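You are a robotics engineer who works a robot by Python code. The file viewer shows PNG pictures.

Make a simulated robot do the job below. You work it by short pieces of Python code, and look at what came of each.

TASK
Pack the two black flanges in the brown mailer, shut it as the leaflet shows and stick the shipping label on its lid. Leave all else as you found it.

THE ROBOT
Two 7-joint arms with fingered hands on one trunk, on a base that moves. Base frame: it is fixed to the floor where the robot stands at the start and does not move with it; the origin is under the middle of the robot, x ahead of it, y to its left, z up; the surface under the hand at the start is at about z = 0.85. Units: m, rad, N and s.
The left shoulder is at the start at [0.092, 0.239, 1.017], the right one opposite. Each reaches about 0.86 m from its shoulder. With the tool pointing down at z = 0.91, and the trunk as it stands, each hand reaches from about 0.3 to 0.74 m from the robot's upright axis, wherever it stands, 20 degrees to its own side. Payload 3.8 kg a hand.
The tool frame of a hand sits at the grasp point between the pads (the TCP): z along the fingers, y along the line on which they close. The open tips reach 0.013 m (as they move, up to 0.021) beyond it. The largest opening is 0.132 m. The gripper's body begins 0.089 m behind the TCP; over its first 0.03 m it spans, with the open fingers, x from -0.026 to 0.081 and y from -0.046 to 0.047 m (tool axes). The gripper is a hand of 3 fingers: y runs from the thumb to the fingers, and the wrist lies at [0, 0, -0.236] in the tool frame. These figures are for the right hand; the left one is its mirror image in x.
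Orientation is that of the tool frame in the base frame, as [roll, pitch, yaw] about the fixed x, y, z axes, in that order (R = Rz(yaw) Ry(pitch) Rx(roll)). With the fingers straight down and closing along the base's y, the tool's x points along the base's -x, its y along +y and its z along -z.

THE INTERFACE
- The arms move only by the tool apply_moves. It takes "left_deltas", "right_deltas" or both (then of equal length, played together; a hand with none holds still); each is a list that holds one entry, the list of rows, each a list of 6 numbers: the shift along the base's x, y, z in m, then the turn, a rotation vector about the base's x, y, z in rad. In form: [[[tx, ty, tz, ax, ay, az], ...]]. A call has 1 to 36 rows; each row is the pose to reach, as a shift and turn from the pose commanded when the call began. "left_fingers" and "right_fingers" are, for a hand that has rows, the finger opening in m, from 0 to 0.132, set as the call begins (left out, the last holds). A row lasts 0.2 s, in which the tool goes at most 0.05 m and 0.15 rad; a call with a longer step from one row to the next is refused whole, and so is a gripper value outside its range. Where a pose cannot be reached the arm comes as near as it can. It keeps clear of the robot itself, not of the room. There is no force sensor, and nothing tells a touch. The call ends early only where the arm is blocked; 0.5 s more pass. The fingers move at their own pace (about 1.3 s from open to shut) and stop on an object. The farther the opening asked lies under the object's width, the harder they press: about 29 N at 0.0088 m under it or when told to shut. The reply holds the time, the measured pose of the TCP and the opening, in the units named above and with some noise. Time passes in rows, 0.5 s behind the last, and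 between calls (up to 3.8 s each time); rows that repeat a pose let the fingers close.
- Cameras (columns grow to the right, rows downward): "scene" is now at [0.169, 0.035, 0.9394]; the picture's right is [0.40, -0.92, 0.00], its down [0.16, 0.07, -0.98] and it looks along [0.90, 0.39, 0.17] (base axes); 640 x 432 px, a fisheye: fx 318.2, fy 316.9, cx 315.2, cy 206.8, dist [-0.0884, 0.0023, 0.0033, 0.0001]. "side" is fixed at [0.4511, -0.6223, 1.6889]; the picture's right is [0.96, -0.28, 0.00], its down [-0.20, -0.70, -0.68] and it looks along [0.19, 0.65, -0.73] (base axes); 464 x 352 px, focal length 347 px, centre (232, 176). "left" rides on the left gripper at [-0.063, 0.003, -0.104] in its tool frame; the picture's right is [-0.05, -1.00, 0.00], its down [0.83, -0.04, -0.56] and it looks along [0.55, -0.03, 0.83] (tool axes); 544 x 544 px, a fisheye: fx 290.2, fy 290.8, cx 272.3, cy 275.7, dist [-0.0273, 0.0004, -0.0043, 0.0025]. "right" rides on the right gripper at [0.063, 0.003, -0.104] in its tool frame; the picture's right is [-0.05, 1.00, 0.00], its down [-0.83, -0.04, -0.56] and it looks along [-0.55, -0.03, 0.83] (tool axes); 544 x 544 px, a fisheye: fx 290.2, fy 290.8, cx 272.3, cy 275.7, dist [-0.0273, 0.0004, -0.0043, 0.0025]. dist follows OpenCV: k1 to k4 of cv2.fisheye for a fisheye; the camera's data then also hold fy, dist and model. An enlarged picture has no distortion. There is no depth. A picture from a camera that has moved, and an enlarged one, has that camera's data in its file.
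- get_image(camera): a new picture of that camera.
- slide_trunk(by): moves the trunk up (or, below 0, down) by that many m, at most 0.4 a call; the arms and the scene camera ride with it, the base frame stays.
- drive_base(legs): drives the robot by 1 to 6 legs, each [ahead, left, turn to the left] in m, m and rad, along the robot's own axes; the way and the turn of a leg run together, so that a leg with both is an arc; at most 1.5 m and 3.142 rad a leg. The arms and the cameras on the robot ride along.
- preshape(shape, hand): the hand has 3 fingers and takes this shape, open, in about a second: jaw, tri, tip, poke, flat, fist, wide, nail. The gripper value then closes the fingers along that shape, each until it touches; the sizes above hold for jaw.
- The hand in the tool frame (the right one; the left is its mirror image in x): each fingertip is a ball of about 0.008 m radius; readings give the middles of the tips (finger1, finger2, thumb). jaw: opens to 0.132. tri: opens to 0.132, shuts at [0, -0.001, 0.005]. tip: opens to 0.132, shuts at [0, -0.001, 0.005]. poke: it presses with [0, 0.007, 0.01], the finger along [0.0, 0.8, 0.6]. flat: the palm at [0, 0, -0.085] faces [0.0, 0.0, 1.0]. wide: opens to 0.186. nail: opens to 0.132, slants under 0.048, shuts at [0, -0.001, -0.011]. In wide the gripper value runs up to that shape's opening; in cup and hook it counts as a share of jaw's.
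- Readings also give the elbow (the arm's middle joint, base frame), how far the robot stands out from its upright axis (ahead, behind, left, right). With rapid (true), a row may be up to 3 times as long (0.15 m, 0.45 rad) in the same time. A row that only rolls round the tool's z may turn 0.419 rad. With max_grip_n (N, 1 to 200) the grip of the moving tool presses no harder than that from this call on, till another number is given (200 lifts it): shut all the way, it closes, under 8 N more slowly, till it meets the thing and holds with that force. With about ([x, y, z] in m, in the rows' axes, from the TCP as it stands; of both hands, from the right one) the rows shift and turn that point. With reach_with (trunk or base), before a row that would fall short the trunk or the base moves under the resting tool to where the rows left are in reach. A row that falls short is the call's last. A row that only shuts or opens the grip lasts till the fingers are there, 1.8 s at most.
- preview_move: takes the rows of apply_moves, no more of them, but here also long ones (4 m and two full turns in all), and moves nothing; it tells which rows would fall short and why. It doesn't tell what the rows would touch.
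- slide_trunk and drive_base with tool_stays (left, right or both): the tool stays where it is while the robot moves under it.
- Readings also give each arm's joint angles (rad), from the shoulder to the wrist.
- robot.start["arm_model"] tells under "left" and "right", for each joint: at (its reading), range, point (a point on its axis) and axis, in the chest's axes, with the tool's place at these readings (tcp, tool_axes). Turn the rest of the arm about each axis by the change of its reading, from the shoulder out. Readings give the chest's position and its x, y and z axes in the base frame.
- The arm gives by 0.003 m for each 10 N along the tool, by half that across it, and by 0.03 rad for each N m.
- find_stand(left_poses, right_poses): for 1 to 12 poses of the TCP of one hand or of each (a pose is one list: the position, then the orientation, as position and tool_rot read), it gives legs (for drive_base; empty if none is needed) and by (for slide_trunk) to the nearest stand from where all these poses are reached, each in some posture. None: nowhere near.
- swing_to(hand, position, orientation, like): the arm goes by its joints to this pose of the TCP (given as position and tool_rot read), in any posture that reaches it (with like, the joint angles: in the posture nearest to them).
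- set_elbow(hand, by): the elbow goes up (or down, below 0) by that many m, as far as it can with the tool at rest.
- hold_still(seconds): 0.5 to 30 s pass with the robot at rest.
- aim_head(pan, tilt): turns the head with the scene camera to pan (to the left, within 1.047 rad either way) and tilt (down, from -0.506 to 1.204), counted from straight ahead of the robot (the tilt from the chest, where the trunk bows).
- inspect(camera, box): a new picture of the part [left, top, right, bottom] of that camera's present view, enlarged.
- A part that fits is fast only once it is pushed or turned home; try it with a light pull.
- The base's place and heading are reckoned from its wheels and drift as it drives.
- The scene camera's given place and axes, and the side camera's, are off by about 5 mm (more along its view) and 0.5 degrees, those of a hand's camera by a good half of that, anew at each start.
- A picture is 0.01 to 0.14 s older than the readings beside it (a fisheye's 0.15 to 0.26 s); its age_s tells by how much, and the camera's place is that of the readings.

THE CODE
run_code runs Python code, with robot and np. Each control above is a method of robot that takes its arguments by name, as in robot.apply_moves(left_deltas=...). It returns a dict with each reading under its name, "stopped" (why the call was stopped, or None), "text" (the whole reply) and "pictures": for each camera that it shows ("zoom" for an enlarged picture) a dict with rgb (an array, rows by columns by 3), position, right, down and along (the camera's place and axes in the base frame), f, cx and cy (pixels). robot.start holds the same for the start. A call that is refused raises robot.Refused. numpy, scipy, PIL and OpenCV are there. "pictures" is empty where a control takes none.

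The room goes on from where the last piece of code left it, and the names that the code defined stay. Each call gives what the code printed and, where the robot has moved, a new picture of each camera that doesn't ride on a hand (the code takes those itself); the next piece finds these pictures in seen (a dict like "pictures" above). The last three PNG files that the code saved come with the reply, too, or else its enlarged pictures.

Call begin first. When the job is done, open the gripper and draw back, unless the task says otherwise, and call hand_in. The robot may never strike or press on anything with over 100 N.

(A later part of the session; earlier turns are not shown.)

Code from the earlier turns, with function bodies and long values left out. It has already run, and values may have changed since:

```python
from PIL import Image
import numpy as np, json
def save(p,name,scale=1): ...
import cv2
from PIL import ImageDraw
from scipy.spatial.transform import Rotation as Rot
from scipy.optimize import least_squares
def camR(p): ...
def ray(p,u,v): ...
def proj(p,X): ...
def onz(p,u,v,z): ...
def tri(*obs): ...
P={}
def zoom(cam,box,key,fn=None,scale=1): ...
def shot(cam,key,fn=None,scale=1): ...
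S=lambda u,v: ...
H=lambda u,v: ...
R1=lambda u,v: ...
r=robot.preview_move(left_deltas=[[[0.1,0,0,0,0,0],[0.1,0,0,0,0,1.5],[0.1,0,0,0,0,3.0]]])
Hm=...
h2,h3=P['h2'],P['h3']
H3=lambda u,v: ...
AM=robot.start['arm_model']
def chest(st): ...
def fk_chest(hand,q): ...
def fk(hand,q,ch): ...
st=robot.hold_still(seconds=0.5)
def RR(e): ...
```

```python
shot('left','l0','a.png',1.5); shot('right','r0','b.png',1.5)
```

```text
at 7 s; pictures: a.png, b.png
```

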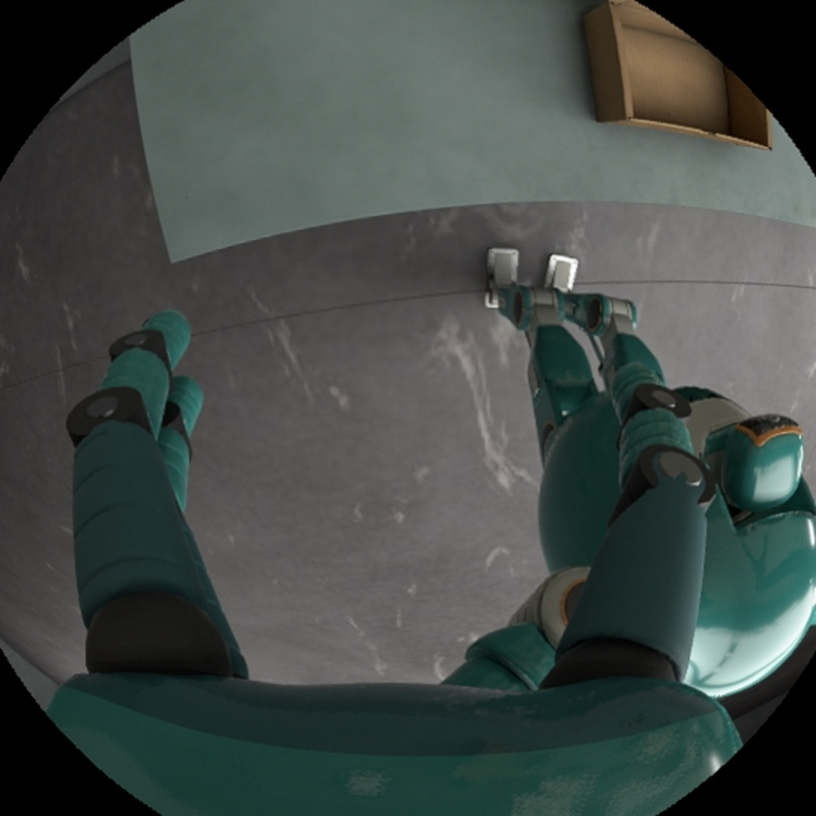

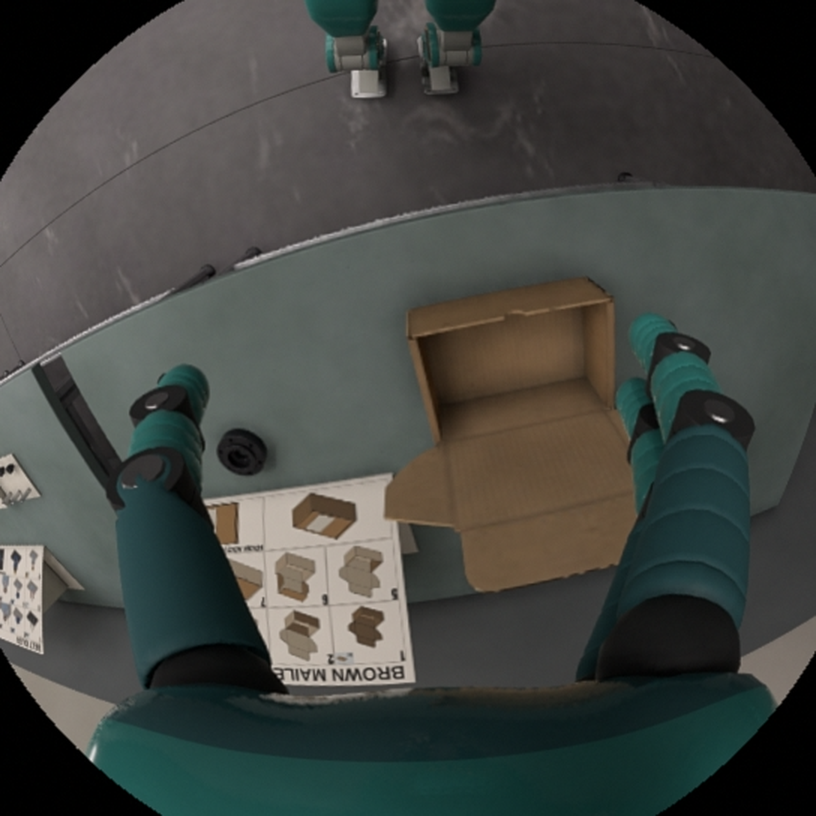

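```python
def overlay(p,lines,fn,scale=2,pts=None):
    im=Image.fromarray(np.asarray(p['rgb']).astype(np.uint8)); im=im.resize((int(im.width*scale),int(im.height*scale)),Image.LANCZOS)
    d=ImageDraw.Draw(im)
    for L,col in lines:
        L=np.array(L,float)
        if len(L)>1:
            LL=np.concatenate([np.linspace(L[i],L[i+1],8) for i in range(len(L)-1)])
            uv=(proj(p,LL)+0.0)*scale
            d.line([tuple(x) for x in uv],fill=col,width=1)
        else:
            u,v=proj(p,L)[0]*scale; d.ellipse([u-3,v-3,u+3,v+3],outline=col)
    im.save(fn)
def circ(c,r,n=36): return [[c[0]+r*np.cos(a),c[1]+r*np.sin(a),c[2]] for a in np.linspace(0,2*np.pi,n+1)]
L=[(circ([0,0,0.85],0.1),'red'),(circ([0,0,0.85],0.15),'yellow'),(circ([0,0,0.85],0.2),'white')]
overlay(P['l0'],L,'a.png',1.5); overlay(seen['side'],L,'b.png',2)
```

```text
at 7 s; pictures: a.png, b.png
```

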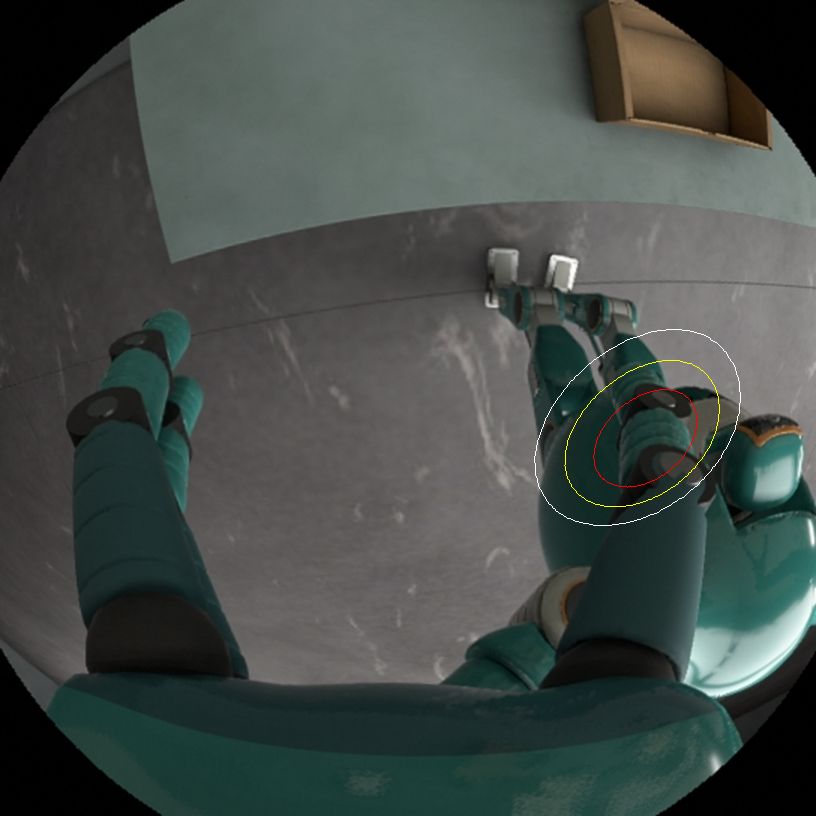

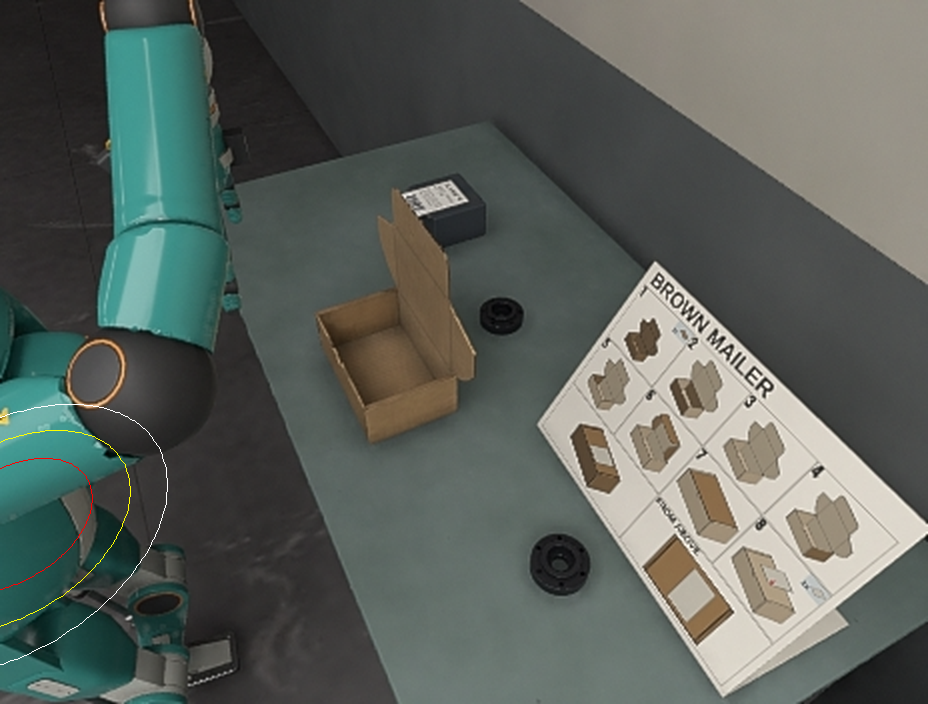

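```python
ST={}
CMD={}
def upd(r):
    for k,v in r.items():
        if k not in('pictures',): ST[k]=v
    return r
def pose(h): return np.array(ST[h+'_position'],float),RR(ST[h+'_tool_rot'])
def sync(h=None):
    for x in ([h] if h else ['left','right']): CMD[x]=pose(x)
upd(st); sync()
def unit(a): a=np.array(a,float); return a/np.linalg.norm(a)
def ori(h,z,c):
    z=unit(z); c=np.array(c,float); c=unit(c-z*(c@z)); x=c if h=='right' else -c
    return np.stack([x,np.cross(z,x),z],1)
def eul(R): return Rot.from_matrix(R).as_euler('xyz').tolist()
def brief(r=None):
    for h in ['left','right']:
        p,R=pose(h); e=Rot.from_matrix(CMD[h][1]@R.T).magnitude()
        print(h,p,'err',(p-CMD[h][0]).round(4),round(e,3),'open',ST[h+'_opening'],'q',ST[h+'_joint angles'],'elb',ST[h+'_elbow'])
    if r is not None:
        extra=[l for l in r['text'].split('\n') if not l.startswith(('left_','right_','clock','trunk travel','robot x','stands out','chest','head pan'))]
        if r.get('stopped') or extra: print('STOP',r.get('stopped'),extra)
def interp(a,b,t):
    return a[0]+(b[0]-a[0])*t, Rot.from_rotvec(Rot.from_matrix(b[1]@a[1].T).as_rotvec()*t).as_matrix()@a[1]
def rows_of(h,ps):
    p0,R0=CMD[h]
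    return [[*(p-p0).tolist(),*Rot.from_matrix(R@R0.T).as_rotvec().tolist()] for p,R in ps]
def dense(way,step,rstep):
    # way: dict hand-> list of poses (same length)
    hs=list(way); out={h:[] for h in hs}; prev={h:CMD[h] for h in hs}
    for i in range(len(way[hs[0]])):
        n=1
        for h in hs:
            a,b=prev[h],way[h][i]
            n=max(n,int(np.ceil(np.linalg.norm(b[0]-a[0])/step-1e-6)),int(np.ceil(Rot.from_matrix(b[1]@a[1].T).magnitude()/rstep-1e-6)))
        for h in hs:
            out[h]+=[interp(prev[h],way[h][i],(k+1)/n) for k in range(n)]; prev[h]=way[h][i]
    return out
def norm_way(h,w):
    if isinstance(w,tuple): w=[w]
    out=[]; R=CMD[h][1]
    for p,Rn in w:
        if Rn is not None: R=Rn
        out.append((np.array(p,float),R))
    return out
def go(left=None,right=None,step=0.03,rstep=0.12,lf=None,rf=None,hold=0,quiet=False,**kw):
    way={h:norm_way(h,w) for h,w in (('left',left),('right',right)) if w is not None}
    D=dense(way,step,rstep)
    for h in D: D[h]+= [D[h][-1]]*hold
    n=len(next(iter(D.values()))); r=None
    for i in range(0,n,36):
        a=dict(kw)
        for h in D: a[h+'_deltas']=[rows_of(h,D[h][i:i+36])]
        if lf is not None: a['left_fingers']=lf
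        if rf is not None: a['right_fingers']=rf
        r=upd(robot.apply_moves(**a))
        for h in D: CMD[h]=D[h][i:i+36][-1]
        if r.get('stopped') or 'short' in r['text']:
            print('!!! stopped/short'); brief(r); sync(); return False
    if not quiet: brief(r)
    return True
def prev(left=None,right=None,step=0.05,rstep=0.15):
    way={h:norm_way(h,w) for h,w in (('left',left),('right',right)) if w is not None}
    D=dense(way,step,rstep); n=len(next(iter(D.values())))
    idx=np.unique(np.linspace(0,n-1,min(n,36)).round().astype(int))
    r=robot.preview_move(**{h+'_deltas':[rows_of(h,[D[h][i] for i in idx])] for h in D}); print(r['text'].split('\n')[0] if len(D)==1 else r['text']); return r
def grip(h,w,n=4,**kw):
    return go(**{h:CMD[h],('lf' if h=='left' else 'rf'):w},hold=n,**kw)
def ik(h,p,R,q0=None,ch=None,elb=None,wq=0.01):
    ch=ch or chest(ST); rg=np.array(AM[h]['range']); lo,hi=rg[:,0]+0.02,rg[:,1]-0.02
    q0=np.clip(np.array(q0 if q0 is not None else ST[h+'_joint angles']),lo+1e-3,hi-1e-3); mid=rg.mean(1); half=(hi-lo)/2
    def f(q):
        pp,RRr,pts=fk(h,q,ch)
        e=[(pp-p)*10,Rot.from_matrix(RRr@R.T).as_rotvec()*2,wq*((q-mid)/half)**3]
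        if elb is not None: e.append(0.1*(pts[3]-elb))
        return np.concatenate(e)
    s=least_squares(f,q0,bounds=(lo,hi),max_nfev=80); pp,RRr,pts=fk(h,s.x,ch)
    return s.x,np.linalg.norm(pp-p),Rot.from_matrix(RRr@R.T).magnitude(),pts
def iks(h,p,R,n=14,ch=None,elb=None):
    rg=np.array(AM[h]['range']); out=[]; rng=np.random.default_rng(0)
    for i in range(n):
        q,e,a,pts=ik(h,np.array(p),R,rng.uniform(rg[:,0],rg[:,1])*0.7+rg.mean(1)*0.3,ch,elb)
        if e<0.003 and a<0.02 and not any(np.abs(q-o[0]).max()<0.4 for o in out): out.append((q,pts[3]))
    return out
def swing(h,p,R,like=None):
    a=dict(hand=h,position=[float(x) for x in p],orientation=eul(R))
    if like is not None: a['like']=[float(x) for x in like]
    r=upd(robot.swing_to(**a)); sync(h); brief(r); return r
DOWN=[0,0,-1]
for h,p in [('left',[0.40,0.28,1.15]),('right',[0.40,-0.25,1.15]),('left',[0.45,0.15,0.9]),('right',[0.45,-0.15,0.9])]:
    print(h,p)
    for q,e in iks(h,p,ori(h,DOWN,[-1,0,0])): print(q.round(2),e)
```

```text
left [0.4, 0.28, 1.15]
[ 2.2   1.47 -1.65  1.87 -1.07  1.64  2.39] [0.1798 0.4792 1.3503]
[ 2.57 -0.19  2.15  1.86 -2.11 -1.57 -2.61] [0.2263 0.037  1.3715]
[-0.52  2.45  0.93  1.71 -0.86  1.49  2.2 ] [0.1464 0.4386 1.3898]
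[ 2.54 -0.2   2.1   1.86  1.05  1.6   0.52] [0.2307 0.0346 1.3631]
[ 2.11  1.47 -1.54  1.87  2.05 -1.68 -0.73] [0.1846 0.4822 1.3399]
right [0.4, -0.25, 1.15]
[ 2.23  1.4  -1.67  1.88 -1.04  1.61  2.46] [ 0.1934 -0.4648  1.3598]
[ 2.62 -0.25  2.2   1.87 -2.1  -1.58 -2.54] [ 0.2097 -0.02    1.3693]
[-0.56  2.5   1.01  1.71 -0.85  1.48  2.28] [ 0.1583 -0.4263  1.3927]
[ 2.13  1.4  -1.53  1.88  2.07 -1.66 -0.65] [ 0.2003 -0.469   1.3457]
[ 2.6  -0.26  2.17  1.87  1.05  1.6   0.59] [ 0.2122 -0.0183  1.3639]
left [0.45, 0.15, 0.9]
[ 1.87  0.94 -1.87  1.81 -1.37  1.07  2.7 ] [0.3122 0.3766 1.2748]
[ 1.49  0.96 -1.35  1.81 -1.61  1.41  2.73] [0.3064 0.408  1.1842]
[ 1.59  0.97 -1.48  1.81  1.59 -1.33 -0.41] [0.3086 0.4036 1.208 ]
right [0.45, -0.15, 0.9]
[ 1.87  0.94 -1.87  1.81 -1.37  1.07  2.71] [ 0.3124 -0.3772  1.2742]
[ 1.55  0.97 -1.44  1.81 -1.57  1.36  2.74] [ 0.308  -0.4058  1.1993]
[ 1.61  0.97 -1.51  1.81  1.6  -1.31 -0.41] [ 0.3093 -0.4025  1.2132]
at 7 s; pictures: none, as the robot has not moved
```

```python
RL=ori('left',DOWN,[-1,0,0]); RRt=ori('right',DOWN,[-1,0,0])
swing('right',[0.38,-0.25,1.2],RRt,[2.13,1.4,-1.53,1.88,2.07,-1.66,-0.65])
swing('left',[0.36,0.33,1.2],RL,[2.13,1.4,-1.53,1.88,2.07,-1.66,-0.65])
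shot('left','l0','a.png',1.5); shot('right','r0','b.png',1.5)
```

```text
left [0.3079 0.4084 1.2438] err [-0.0003 -0.0001  0.0001] 0.002 open 0.1322 q [0.304, 2.265, 0.248, 1.691, -0.813, 1.817, -1.223] elb [0.0345, 0.4839, 1.3897]
right [ 0.3792 -0.25    1.2006] err [0. 0. 0.] 0.0 open 0.132 q [2.236, 1.417, -1.524, 1.85, 2.149, -1.756, -0.649] elb [0.1855, -0.4654, 1.3691]
left [0.3609 0.3295 1.2001] err [0. 0. 0.] 0.0 open 0.1322 q [2.15, 1.597, -1.531, 1.857, 2.096, -1.813, -0.831] elb [0.1306, 0.5038, 1.351]
right [ 0.3797 -0.2495  1.2009] err [0.0005 0.0005 0.0003] 0.002 open 0.132 q [2.154, 1.389, -1.504, 1.833, 2.129, -1.745, -0.658] elb [0.1844, -0.4659, 1.3661]
at 15 s; pictures: scene, side, a.png, b.png
```

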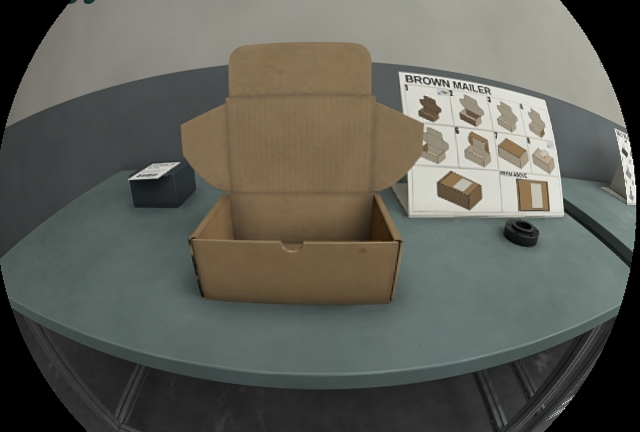

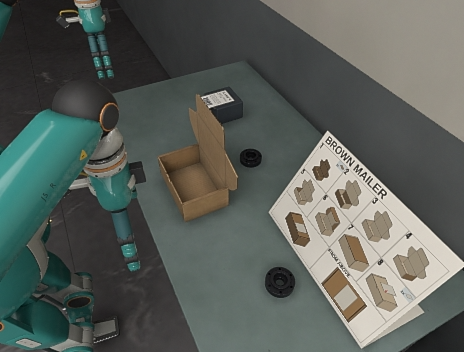

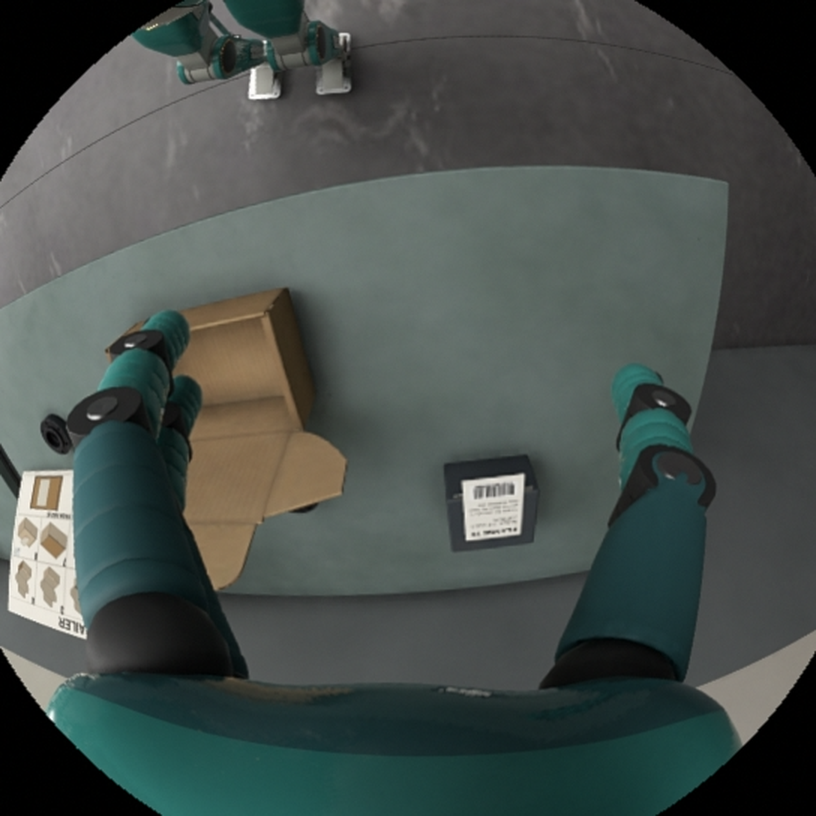

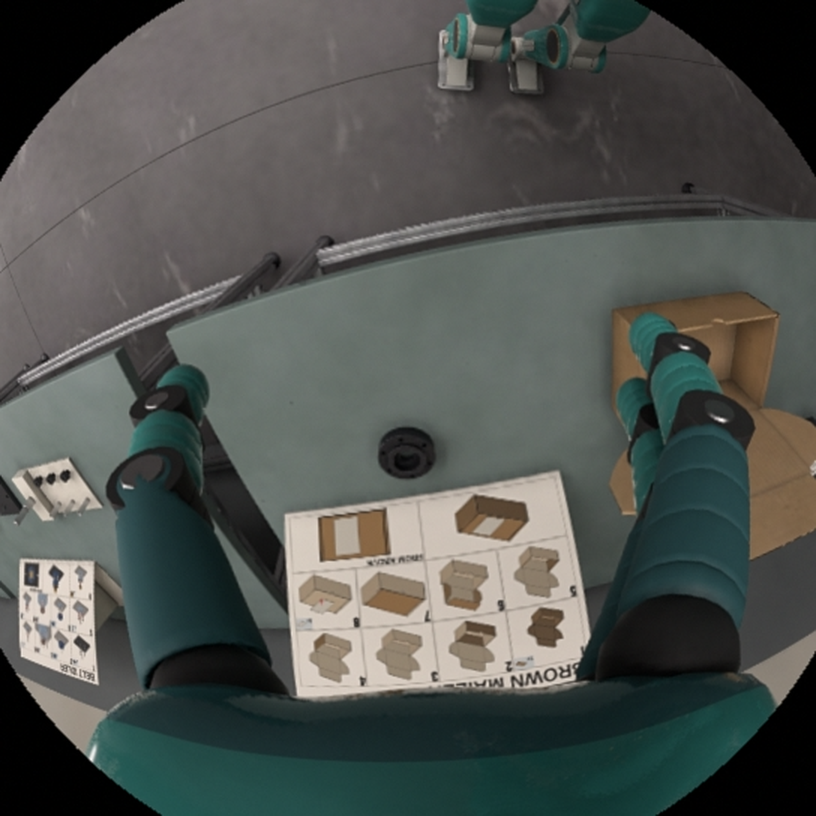

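```python
def Rz(a): return Rot.from_euler('z',a).as_matrix()
BOX={'o':np.array([0.4672,0.0972,0.85]),'yaw':np.radians(10.2)}
def B(u,v,z=0): return BOX['o']+Rz(BOX['yaw'])@np.array([u,v,z])
def Bd(u,v,z=0): return Rz(BOX['yaw'])@np.array([u,v,z])
def toB(p): return Rz(BOX['yaw']).T@(np.array(p)-BOX['o'])
def chest_at(x,y,hd):
    c,C=chest(ST); x0,y0,h0=ST['robot x, y, heading']
    cl=Rz(-h0)@(c-[x0,y0,0]); Cl=Rz(-h0)@C
    return Rz(hd)@cl+[x,y,0],Rz(hd)@Cl
lidpts=np.array([B(0.139,v,z) for v in np.linspace(-0.098,0.098,15) for z in np.linspace(0.08,0.29,15)]+[B(0.139,v,z) for v in np.linspace(-0.17,0.17,25) for z in np.linspace(0.1,0.2,8)])
def segd(a,b,pts):
    t=np.clip((pts-a)@(b-a)/((b-a)@(b-a)),0,1); return np.linalg.norm(pts-(a+t[:,None]*(b-a)),axis=1).min()
for stand in [(0.17,0.2,-0.35),(0.17,0.25,-0.45),(0.16,0.3,-0.5),(0.17,0.3,-0.3),(0.17,0.1,-0.2)]:
    ch=chest_at(*stand)
    for c in [[-1,1,0],[0,1,0]]:
      for p in [np.array([0.753,0.183,0.865])]:
        q,e,a,pts=ik('left',p,ori('left',DOWN,c),[1.6,0.97,-1.5,1.5,1.6,-1.3,-0.4],ch)
        print(stand,c,q.round(2),round(e,4),'elb',pts[3],'clear',segd(pts[3],pts[5],lidpts).round(3))
```

```text
(0.17, 0.2, -0.35) [-1, 1, 0] [ 1.46  0.76 -1.44  1.22  1.6  -1.33 -1.26] 0.0 elb [0.5948 0.4268 1.1718] clear 0.12
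(0.17, 0.2, -0.35) [0, 1, 0] [ 1.46  0.76 -1.44  1.22  1.59 -1.33 -2.04] 0.0 elb [0.5947 0.4269 1.1714] clear 0.12
(0.17, 0.25, -0.45) [-1, 1, 0] [ 1.45  0.78 -1.44  1.22  1.6  -1.33 -1.18] 0.0 elb [0.6156 0.4391 1.1719] clear 0.13
(0.17, 0.25, -0.45) [0, 1, 0] [ 1.45  0.78 -1.43  1.22  1.59 -1.33 -1.96] 0.0 elb [0.6156 0.4392 1.1716] clear 0.13
(0.16, 0.3, -0.5) [-1, 1, 0] [ 1.46  0.69 -1.42  1.06  1.6  -1.35 -1.2 ] 0.0 elb [0.6098 0.4377 1.1653] clear 0.128
(0.16, 0.3, -0.5) [0, 1, 0] [ 1.46  0.69 -1.41  1.06  1.6  -1.35 -1.98] 0.0 elb [0.6098 0.4378 1.165 ] clear 0.128
(0.17, 0.3, -0.3) [-1, 1, 0] [ 1.53  0.32 -1.37  0.69  1.56 -1.4  -1.39] 0.0 elb [0.5615 0.4071 1.1521] clear 0.104
(0.17, 0.3, -0.3) [0, 1, 0] [ 1.53  0.32 -1.37  0.69  1.56 -1.4  -2.18] 0.0 elb [0.5615 0.407  1.1522] clear 0.104
(0.17, 0.1, -0.2) [-1, 1, 0] [ 1.45  0.78 -1.43  1.22  1.6  -1.33 -1.44] 0.0 elb [0.5546 0.3954 1.1718] clear 0.098
(0.17, 0.1, -0.2) [0, 1, 0] [ 1.45  0.78 -1.43  1.22  1.59 -1.33 -2.22] 0.0 elb [0.5545 0.3955 1.1712] clear 0.098
at 15 s; pictures: none, as the robot has not moved
```

```python
r=upd(robot.drive_base(legs=[[0.165,0.2,0],[0,0,-0.35]])); sync(); print(r['text'])
robot.aim_head(pan=0.25,tilt=0.5)
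```

```text
clock: 19.0
left_position: [0.6147, 0.383, 1.2076]
left_tool_rot: [-3.14, -0.012, -0.341]
left_opening: 0.1322
left_shape: jaw
left_fingertips: [[-0.0116, 0.0742, 0.0046], [0.0117, 0.0745, 0.0044], [0.0003, -0.0754, 0.0039]]
left_joint angles: [2.161, 1.602, -1.518, 1.862, 2.096, -1.822, -0.824]
left_elbow: [0.4559, 0.6202, 1.3535]
right_position: [0.438, -0.1698, 1.2064]
right_tool_rot: [3.14, 0.013, 2.801]
right_opening: 0.132
right_shape: jaw
right_fingertips: [[0.0116, 0.074, 0.0054], [-0.0123, 0.073, 0.0049], [0.0003, -0.0754, 0.0039]]
right_joint angles: [2.166, 1.398, -1.494, 1.834, 2.135, -1.756, -0.653]
right_elbow: [0.1794, -0.3045, 1.3703]
trunk travel left (down, up): [-0.484, -0.003]
robot x, y, heading: [0.1635, 0.1913, -0.34]
stands out: [0.426, 0.28, 0.579, 0.539]
chest position: [0.1481, 0.1993, 1.1856]
chest axes: [[0.9365, -0.3338, -0.1076], [0.3357, 0.942, -0.0002], [0.1015, -0.0359, 0.9942]]
head pan, tilt: [0.199, 0.401]
at 20 s; pictures: scene, side
```

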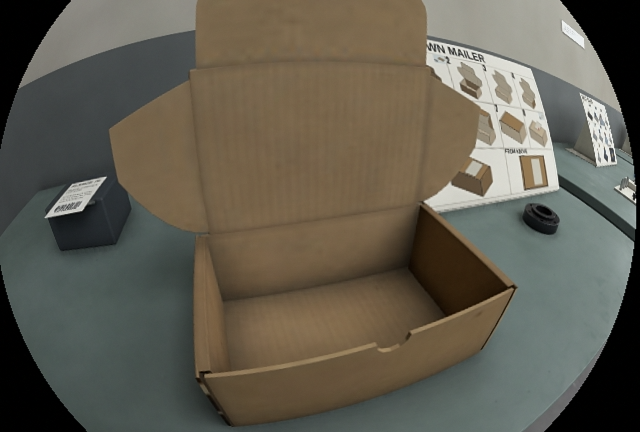

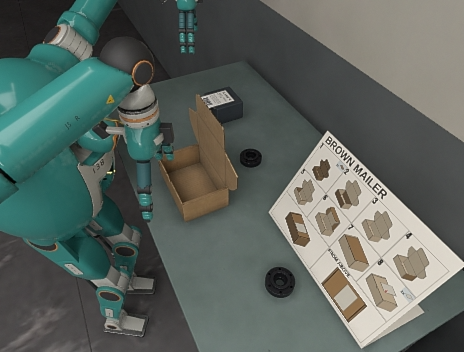

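```python
upd(robot.hold_still(seconds=0.5)); sync()
RLf=ori('left',DOWN,[-0.6,1,0])
prev(left=[([0.72,0.36,1.12],RLf),([0.745,0.25,1.02],None),([0.753,0.183,0.95],None),([0.753,0.183,0.865],None)])
go(left=[([0.72,0.36,1.12],RLf),([0.745,0.26,1.02],None)])
shot('left','l1','a.png',1.5)
```

```text
every row is in reach
left [0.7454 0.2605 1.0264] err [0.0004 0.0005 0.0064] 0.01 open 0.1322 q [1.792, 1.108, -1.597, 1.463, 1.869, -1.438, -1.576] elb [0.5648, 0.4964, 1.295]
right [ 0.4379 -0.1702  1.2067] err [0.0001 0.0001 0.0003] 0.003 open 0.132 q [2.168, 1.398, -1.492, 1.836, 2.136, -1.758, -0.651] elb [0.1794, -0.3045, 1.3703]
STOP None ["left joints allow a turn about the tool's z of: [1.396, -4.712]"]
at 23 s; pictures: scene, side, a.png
```

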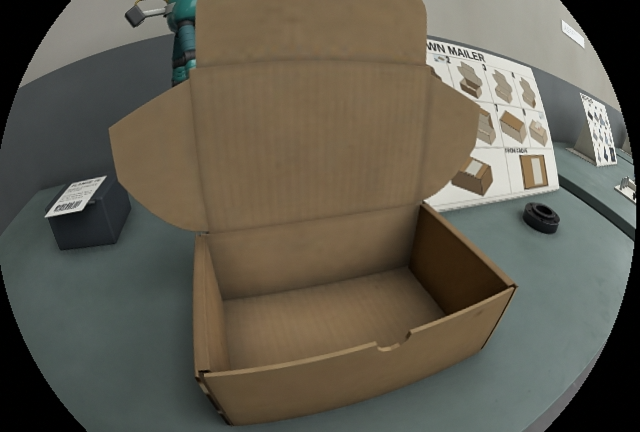

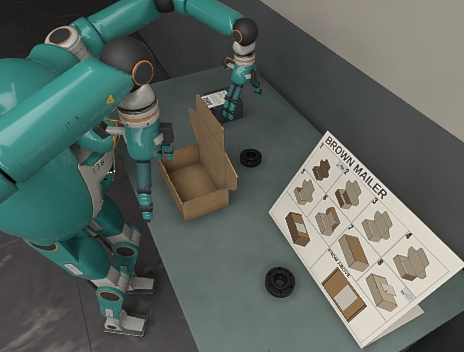

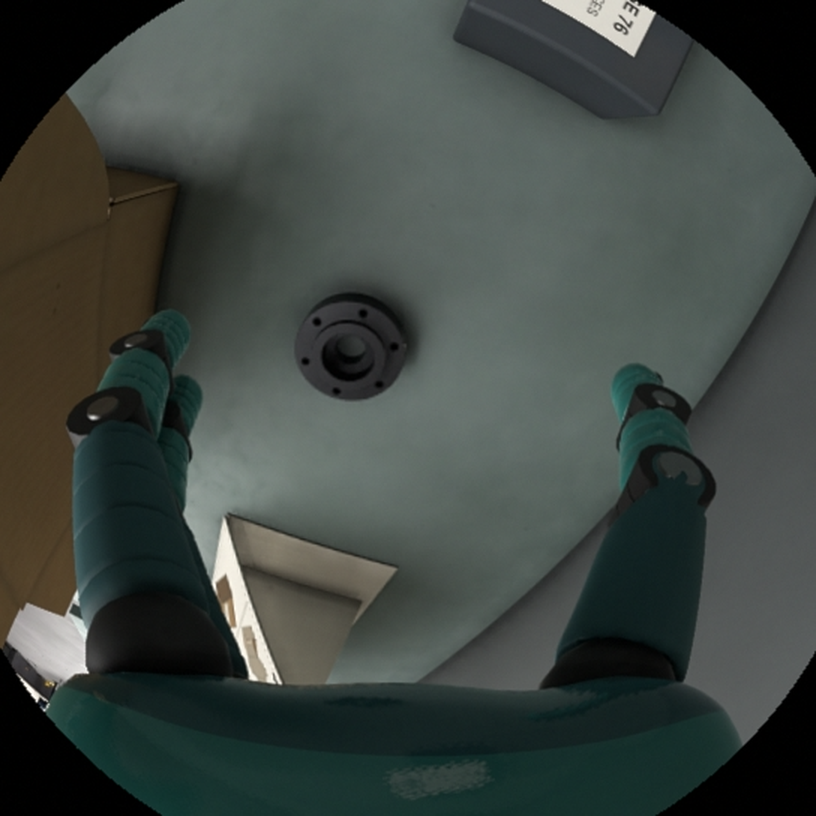

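```python
r=upd(robot.hold_still(seconds=0.5)); brief(r); print(ST['chest position'])
p=P['l1']
print(onz(p,349/1.5,351/1.5,0.872), onz(p,294/1.5,351/1.5,0.872),onz(p,405/1.5,351/1.5,0.872))
sync()
go(left=[([0.753,0.19,0.95],RLf)],lf=0.11,hold=2)
shot('left','l2','a.png',1.5)
```

```text
left [0.7451 0.2608 1.0262] err [0.0001 0.0008 0.0062] 0.011 open 0.1322 q [1.791, 1.112, -1.597, 1.464, 1.869, -1.436, -1.576] elb [0.5666, 0.499, 1.2912]
right [ 0.4388 -0.1698  1.2074] err [0.001  0.0005 0.001 ] 0.003 open 0.132 q [2.168, 1.398, -1.492, 1.836, 2.136, -1.758, -0.651] elb [0.1794, -0.3045, 1.3703]
[0.1485, 0.1989, 1.1853]
[0.7477 0.1883 0.872 ] [0.7159 0.168  0.872 ] [0.7786 0.2088 0.872 ]
left [0.7555 0.191  0.9509] err [0.0025 0.001  0.0009] 0.002 open 0.1078 q [1.702, 0.862, -1.627, 1.276, 1.827, -1.335, -1.543] elb [0.5866, 0.4321, 1.2495]
right [ 0.4389 -0.1698  1.2073] err [ 0.0001  0.     -0.0001] 0.0 open 0.132 q [2.166, 1.396, -1.494, 1.834, 2.135, -1.756, -0.653] elb [0.1794, -0.3045, 1.3703]
STOP None ["left joints allow a turn about the tool's z of: [1.396, -4.887]"]
at 25 s; pictures: scene, side, a.png
```

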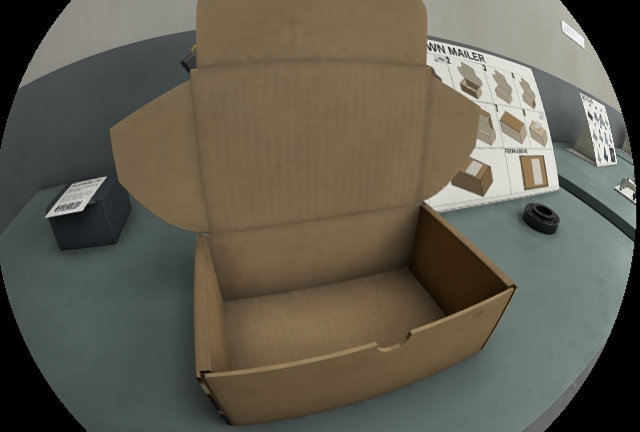

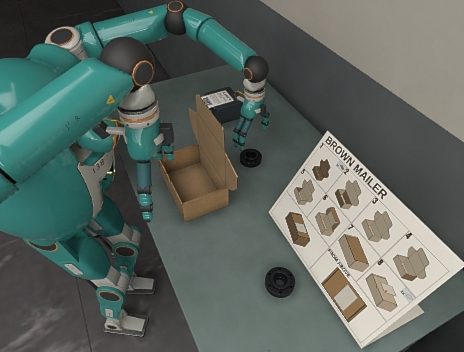

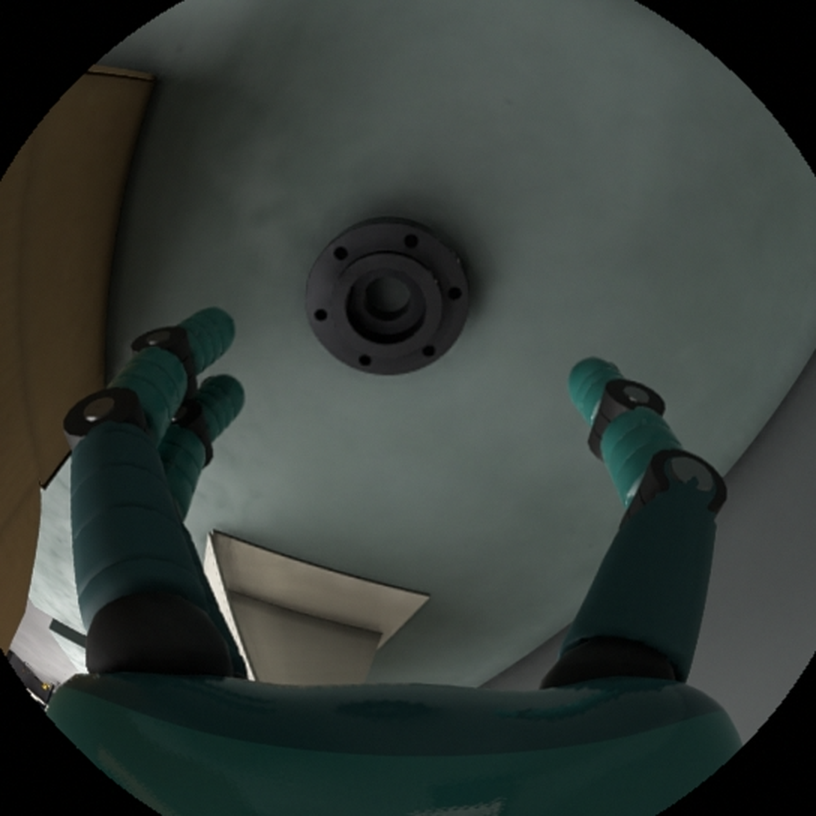

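```python
a=[(317,321),(362,313),(394,346),(380,384),(336,390),(305,361)]
b=[(341,253),(411,241),(455,293),(428,351),(365,360),(320,314)]
X=np.array([tri((P['l1'],u/1.5,v/1.5),(P['l2'],s_/1.5,t/1.5))[0] for (u,v),(s_,t) in zip(a,b)])
print(X,X.mean(0))
for z in [0.866,0.870,0.874]:
    Y=np.array([onz(P['l2'],u/1.5,v/1.5,z) for u,v in b]); print(z,Y.mean(0),np.linalg.norm(onz(P['l2'],306/1.5,298/1.5,z)-onz(P['l2'],470/1.5,298/1.5,z)))
go(right=[([0.47,-0.15,1.05],ori('right',DOWN,[-0.3,1,0]))],rf=0.076,hold=4)
print(ST['right_fingertips'])
robot.aim_head(pan=-0.9,tilt=0.0)
shot('scene','x','a.png',1.5)
```

```text
[[0.7195 0.1904 0.8604]
 [0.7423 0.2125 0.8623]
 [0.7733 0.2034 0.8612]
 [0.7831 0.1686 0.8534]
 [0.7577 0.1487 0.8583]
 [0.7263 0.1605 0.8635]] [0.7504 0.1807 0.8599]
0.866 [0.7492 0.1828 0.866 ] 0.07515441565163358
0.87 [0.7485 0.184  0.87  ] 0.07355793310991016
0.874 [0.7479 0.1853 0.874 ] 0.07196145056818662
left [0.7547 0.1912 0.9519] err [0.0017 0.0012 0.0019] 0.002 open 0.1096 q [1.709, 0.869, -1.625, 1.285, 1.826, -1.339, -1.538] elb [0.5908, 0.4308, 1.2487]
right [ 0.47   -0.1509  1.0497] err [ 0.     -0.0009 -0.0003] 0.01 open 0.0751 q [1.99, 1.307, -1.696, 2.009, 1.925, -1.361, 0.384] elb [0.2178, -0.3105, 1.3357]
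STOP None ["right joints allow a turn about the tool's z of: [2.793, -3.316]"]
[[0.0125, 0.0455, 0.0051], [-0.0126, 0.0464, 0.0051], [0.0, -0.0469, 0.0036]]
at 30 s; pictures: scene, side, a.png
```

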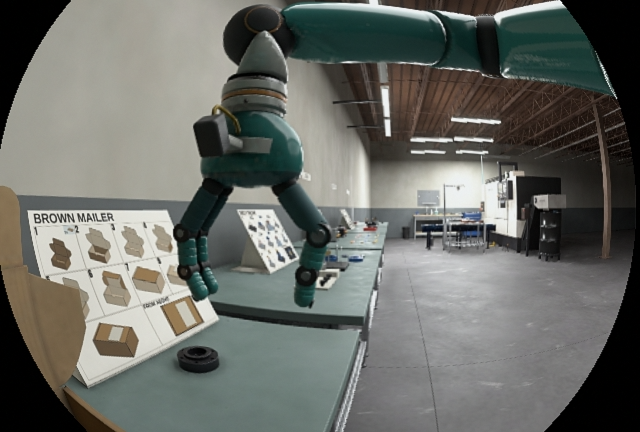

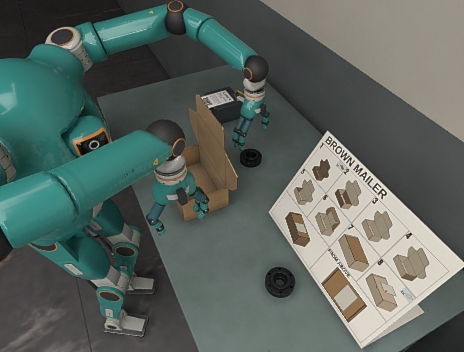

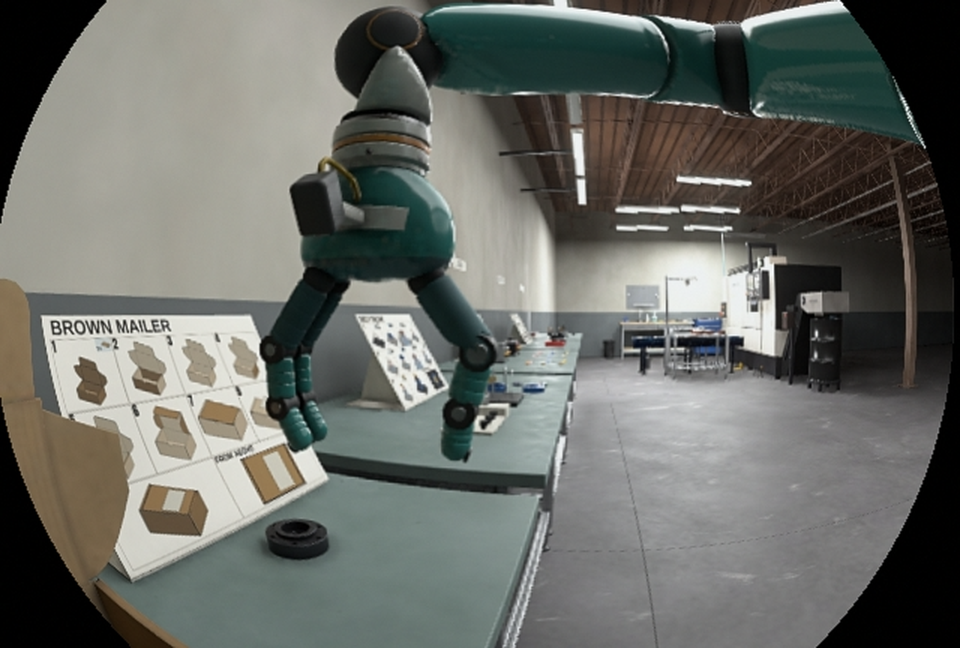

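```python
hp=np.array(P['x']['position']); print(hp)
p,R=CMD['right']; d=hp-p; d[2]=0
go(right=[([0.47,-0.15,1.03],ori('right',DOWN,d))],hold=1,quiet=True)
def planeview(pic,o,ex,ey,w,h,res=0.00025,grid=0.01):
    # image of the plane o + a*ex + b*ey ; a in w, b in h
    a=np.arange(w[0],w[1],res); b=np.arange(h[0],h[1],res); A,Bb=np.meshgrid(a,b)
    X=np.array(o)+A[...,None]*np.array(ex)+Bb[...,None]*np.array(ey)
    uv=proj(pic,X.reshape(-1,3)).reshape(*A.shape,2).astype(np.float32)
    im=Image.fromarray(cv2.remap(np.asarray(pic['rgb']).astype(np.uint8),uv[...,0]-0.5,uv[...,1]-0.5,cv2.INTER_CUBIC))
    d=ImageDraw.Draw(im,'RGBA')
    if grid:
        for g in np.arange(np.ceil(w[0]/grid),w[1]/grid):
            x=(g*grid-w[0])/res; d.line([x,0,x,im.height],fill=(255,255,0,130 if g%5==0 else 50))
            if g%2==0: d.text((x+1,1),str(int(round(g*grid*1000))),fill=(255,255,0,255))
        for g in np.arange(np.ceil(h[0]/grid),h[1]/grid):
            y=(g*grid-h[0])/res; d.line([0,y,im.width,y],fill=(255,255,0,130 if g%5==0 else 50))
            if g%2==0: d.text((1,y+1),str(int(round(g*grid*1000))),fill=(255,255,0,255))
    return im
def zoom_at(cam,X,half,key,fn=None,scale=1):
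    pic=shot(cam,'tmp'); u,v=proj(pic,X)[0]; Hh,W=pic['rgb'].shape[:2]
    return zoom(cam,[max(0,u-half),max(0,v-half),min(W,u+half),min(Hh,v+half)],key,fn,scale)
def handview():
    p,R=pose('right'); z=zoom_at('scene',p-R[:,2]*0.05,105,'hv')
    return planeview(z,p,-R[:,1],R[:,2],(-0.09,0.09),(-0.14,0.03),res=0.0003)
ims=[]
for w in [0.086,0.076,0.03,0.0]:
    grip('right',w,n=5,quiet=True); ims.append(handview()); print(ST['right_fingertips'])
def tile(ims,nc,fn):
    w=max(i.width for i in ims);h=max(i.height for i in ims);nr=(len(ims)+nc-1)//nc
    T=Image.new('RGB',(w*nc,h*nr))
    for k,i in enumerate(ims): T.paste(i,((k%nc)*w,(k//nc)*h))
    T.save(fn)
tile(ims,2,'a.png')
ims=[]
for sh,w in [('tip',0.03),('tip',0.0),('flat',None),('poke',None)]:
    upd(robot.preshape(shape=sh,hand='right'))
    if w is not None: grip('right',w,n=6,quiet=True)
    ims.append(handview()); print(sh,ST['right_fingertips'],ST['right_opening'])
tile(ims,2,'b.png')
upd(robot.preshape(shape='jaw',hand='right'))
```

```text
[0.3078 0.0703 1.1186]
[[0.0122, 0.0516, 0.0049], [-0.0117, 0.051, 0.0048], [0.0006, -0.0516, 0.0041]]
[[0.0114, 0.0452, 0.0056], [-0.0111, 0.0452, 0.0055], [-0.0003, -0.0472, 0.0042]]
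[[0.0116, 0.0231, 0.0049], [-0.0124, 0.0225, 0.0049], [-0.0003, -0.0236, 0.0045]]
[[0.0125, 0.0008, 0.0033], [-0.0123, 0.0002, 0.0029], [0.0006, 0.0, 0.0011]]
tip [[0.0125, 0.0231, 0.0052], [-0.0115, 0.0229, 0.0051], [0.0003, -0.0243, 0.0039]] 0.0292
tip [[0.0123, -0.0005, 0.0029], [-0.0119, -0.0011, 0.0033], [0.0001, -0.0011, -0.0007]] 0.0
flat [[0.0115, 0.0178, 0.0157], [-0.0122, 0.0175, 0.0148], [0.0003, 0.0173, 0.004]] 0.0
poke [[0.0118, 0.0163, -0.018], [-0.0119, 0.0141, -0.0183], [0.0006, 0.0274, -0.0131]] 0.0
at 55 s; pictures: scene, side, a.png, b.png
```

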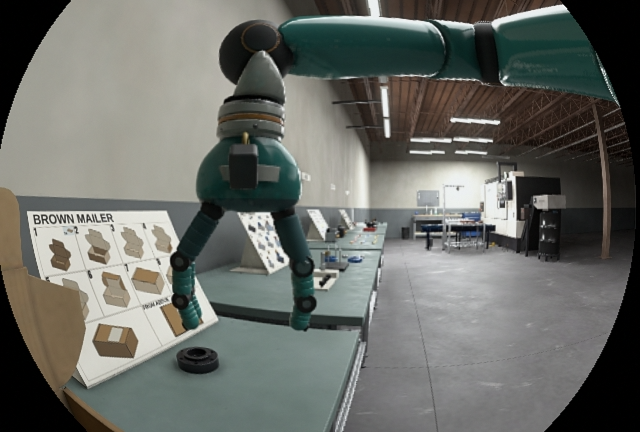

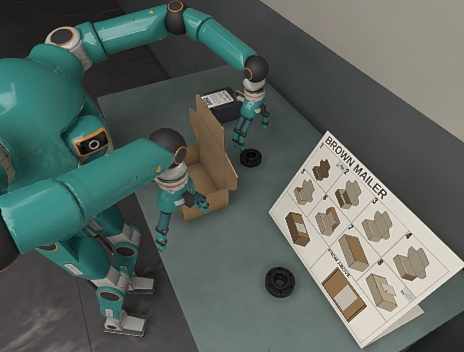

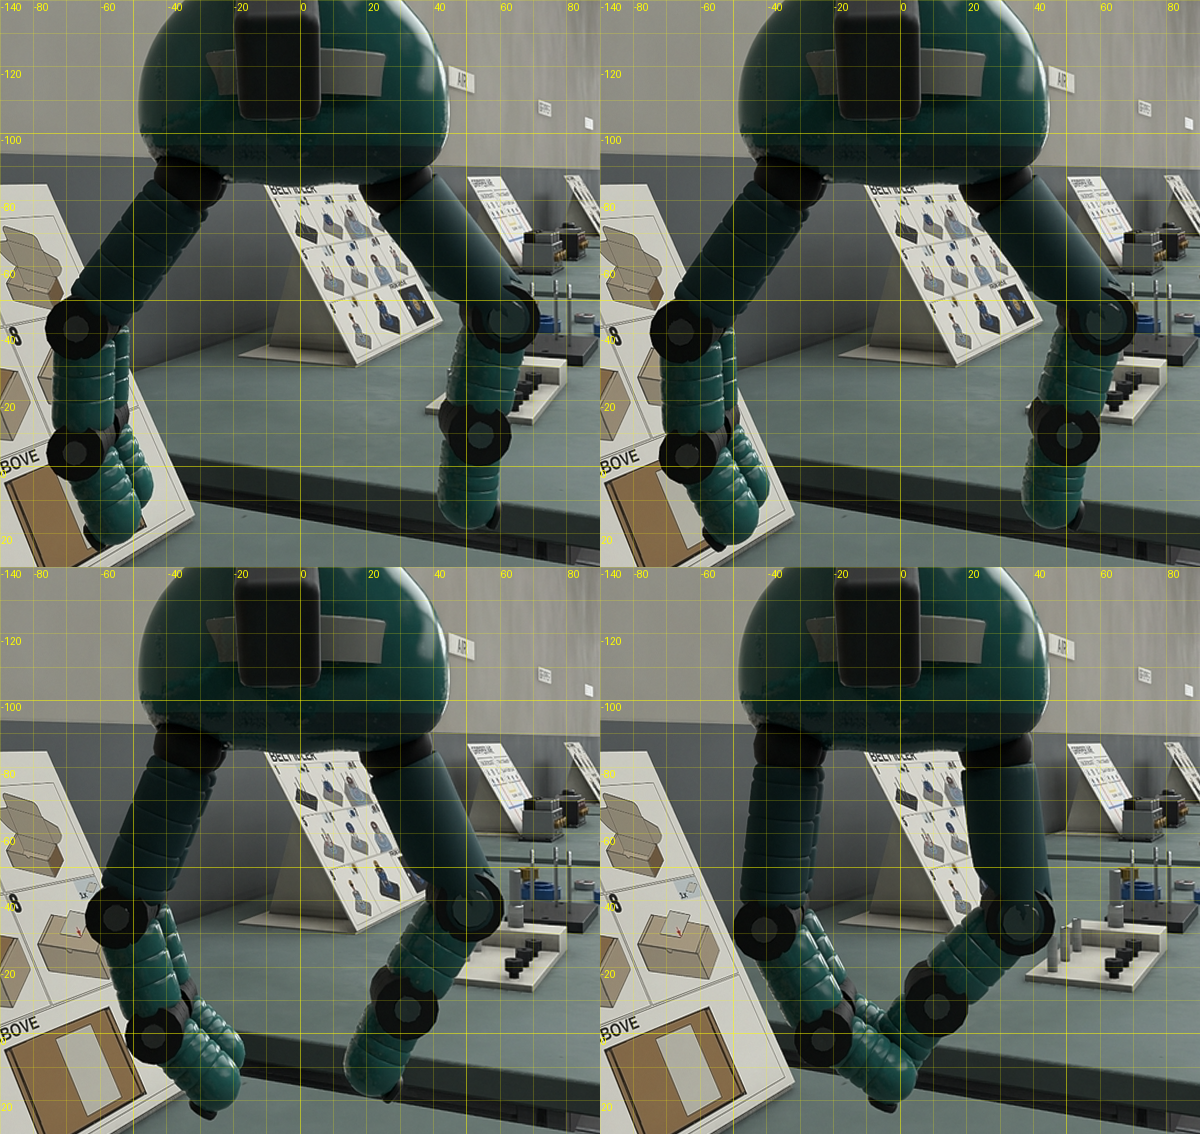

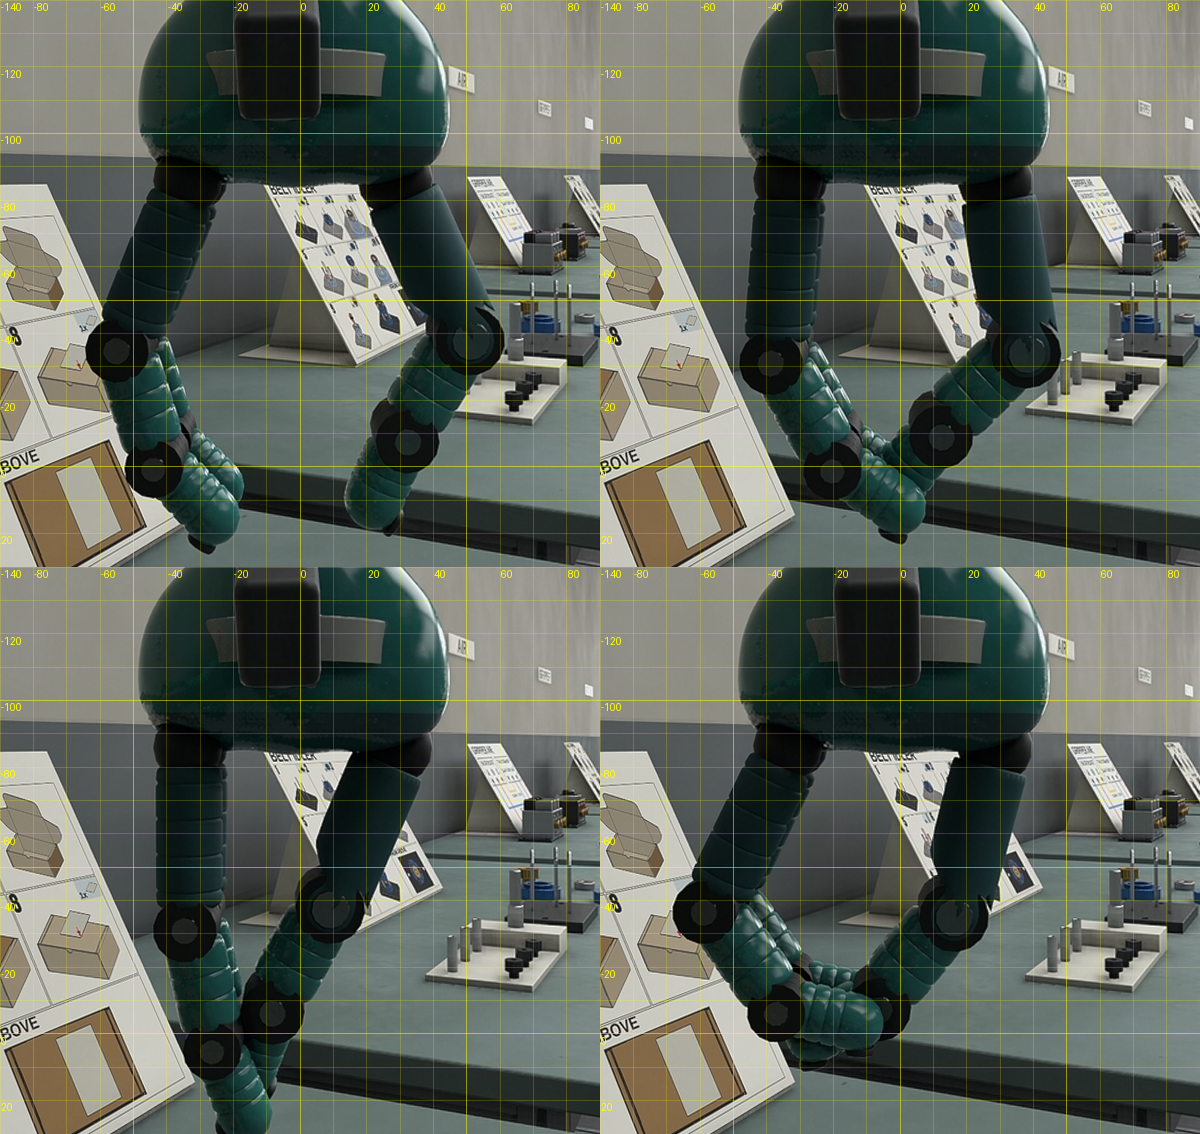

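```python
sync()
go(right=[([0.47,-0.2,1.12],ori('right',DOWN,[-1,0.3,0]))],quiet=True)
go(left=[([0.749,0.183,0.90],RLf)],step=0.02,hold=2)
shot('left','l3','a.png',1.5)
zoom('side',[220,120,290,180],'x','b.png',1.5)
robot.aim_head(pan=0.2,tilt=0.6)
```

```text
left [0.7482 0.1798 0.9009] err [-0.0008 -0.0032  0.0009] 0.002 open 0.1096 q [1.625, 0.808, -1.634, 1.267, 1.772, -1.265, -1.506] elb [0.5908, 0.4202, 1.2212]
right [ 0.469  -0.2013  1.1187] err [-0.001  -0.0013 -0.0013] 0.003 open 0.1318 q [1.995, 1.388, -1.573, 1.847, 1.991, -1.578, -0.782] elb [0.1933, -0.3173, 1.3425]
STOP None ["left joints allow a turn about the tool's z of: [1.396, -4.887]"]
at 60 s; pictures: scene, side, a.png, b.png
```

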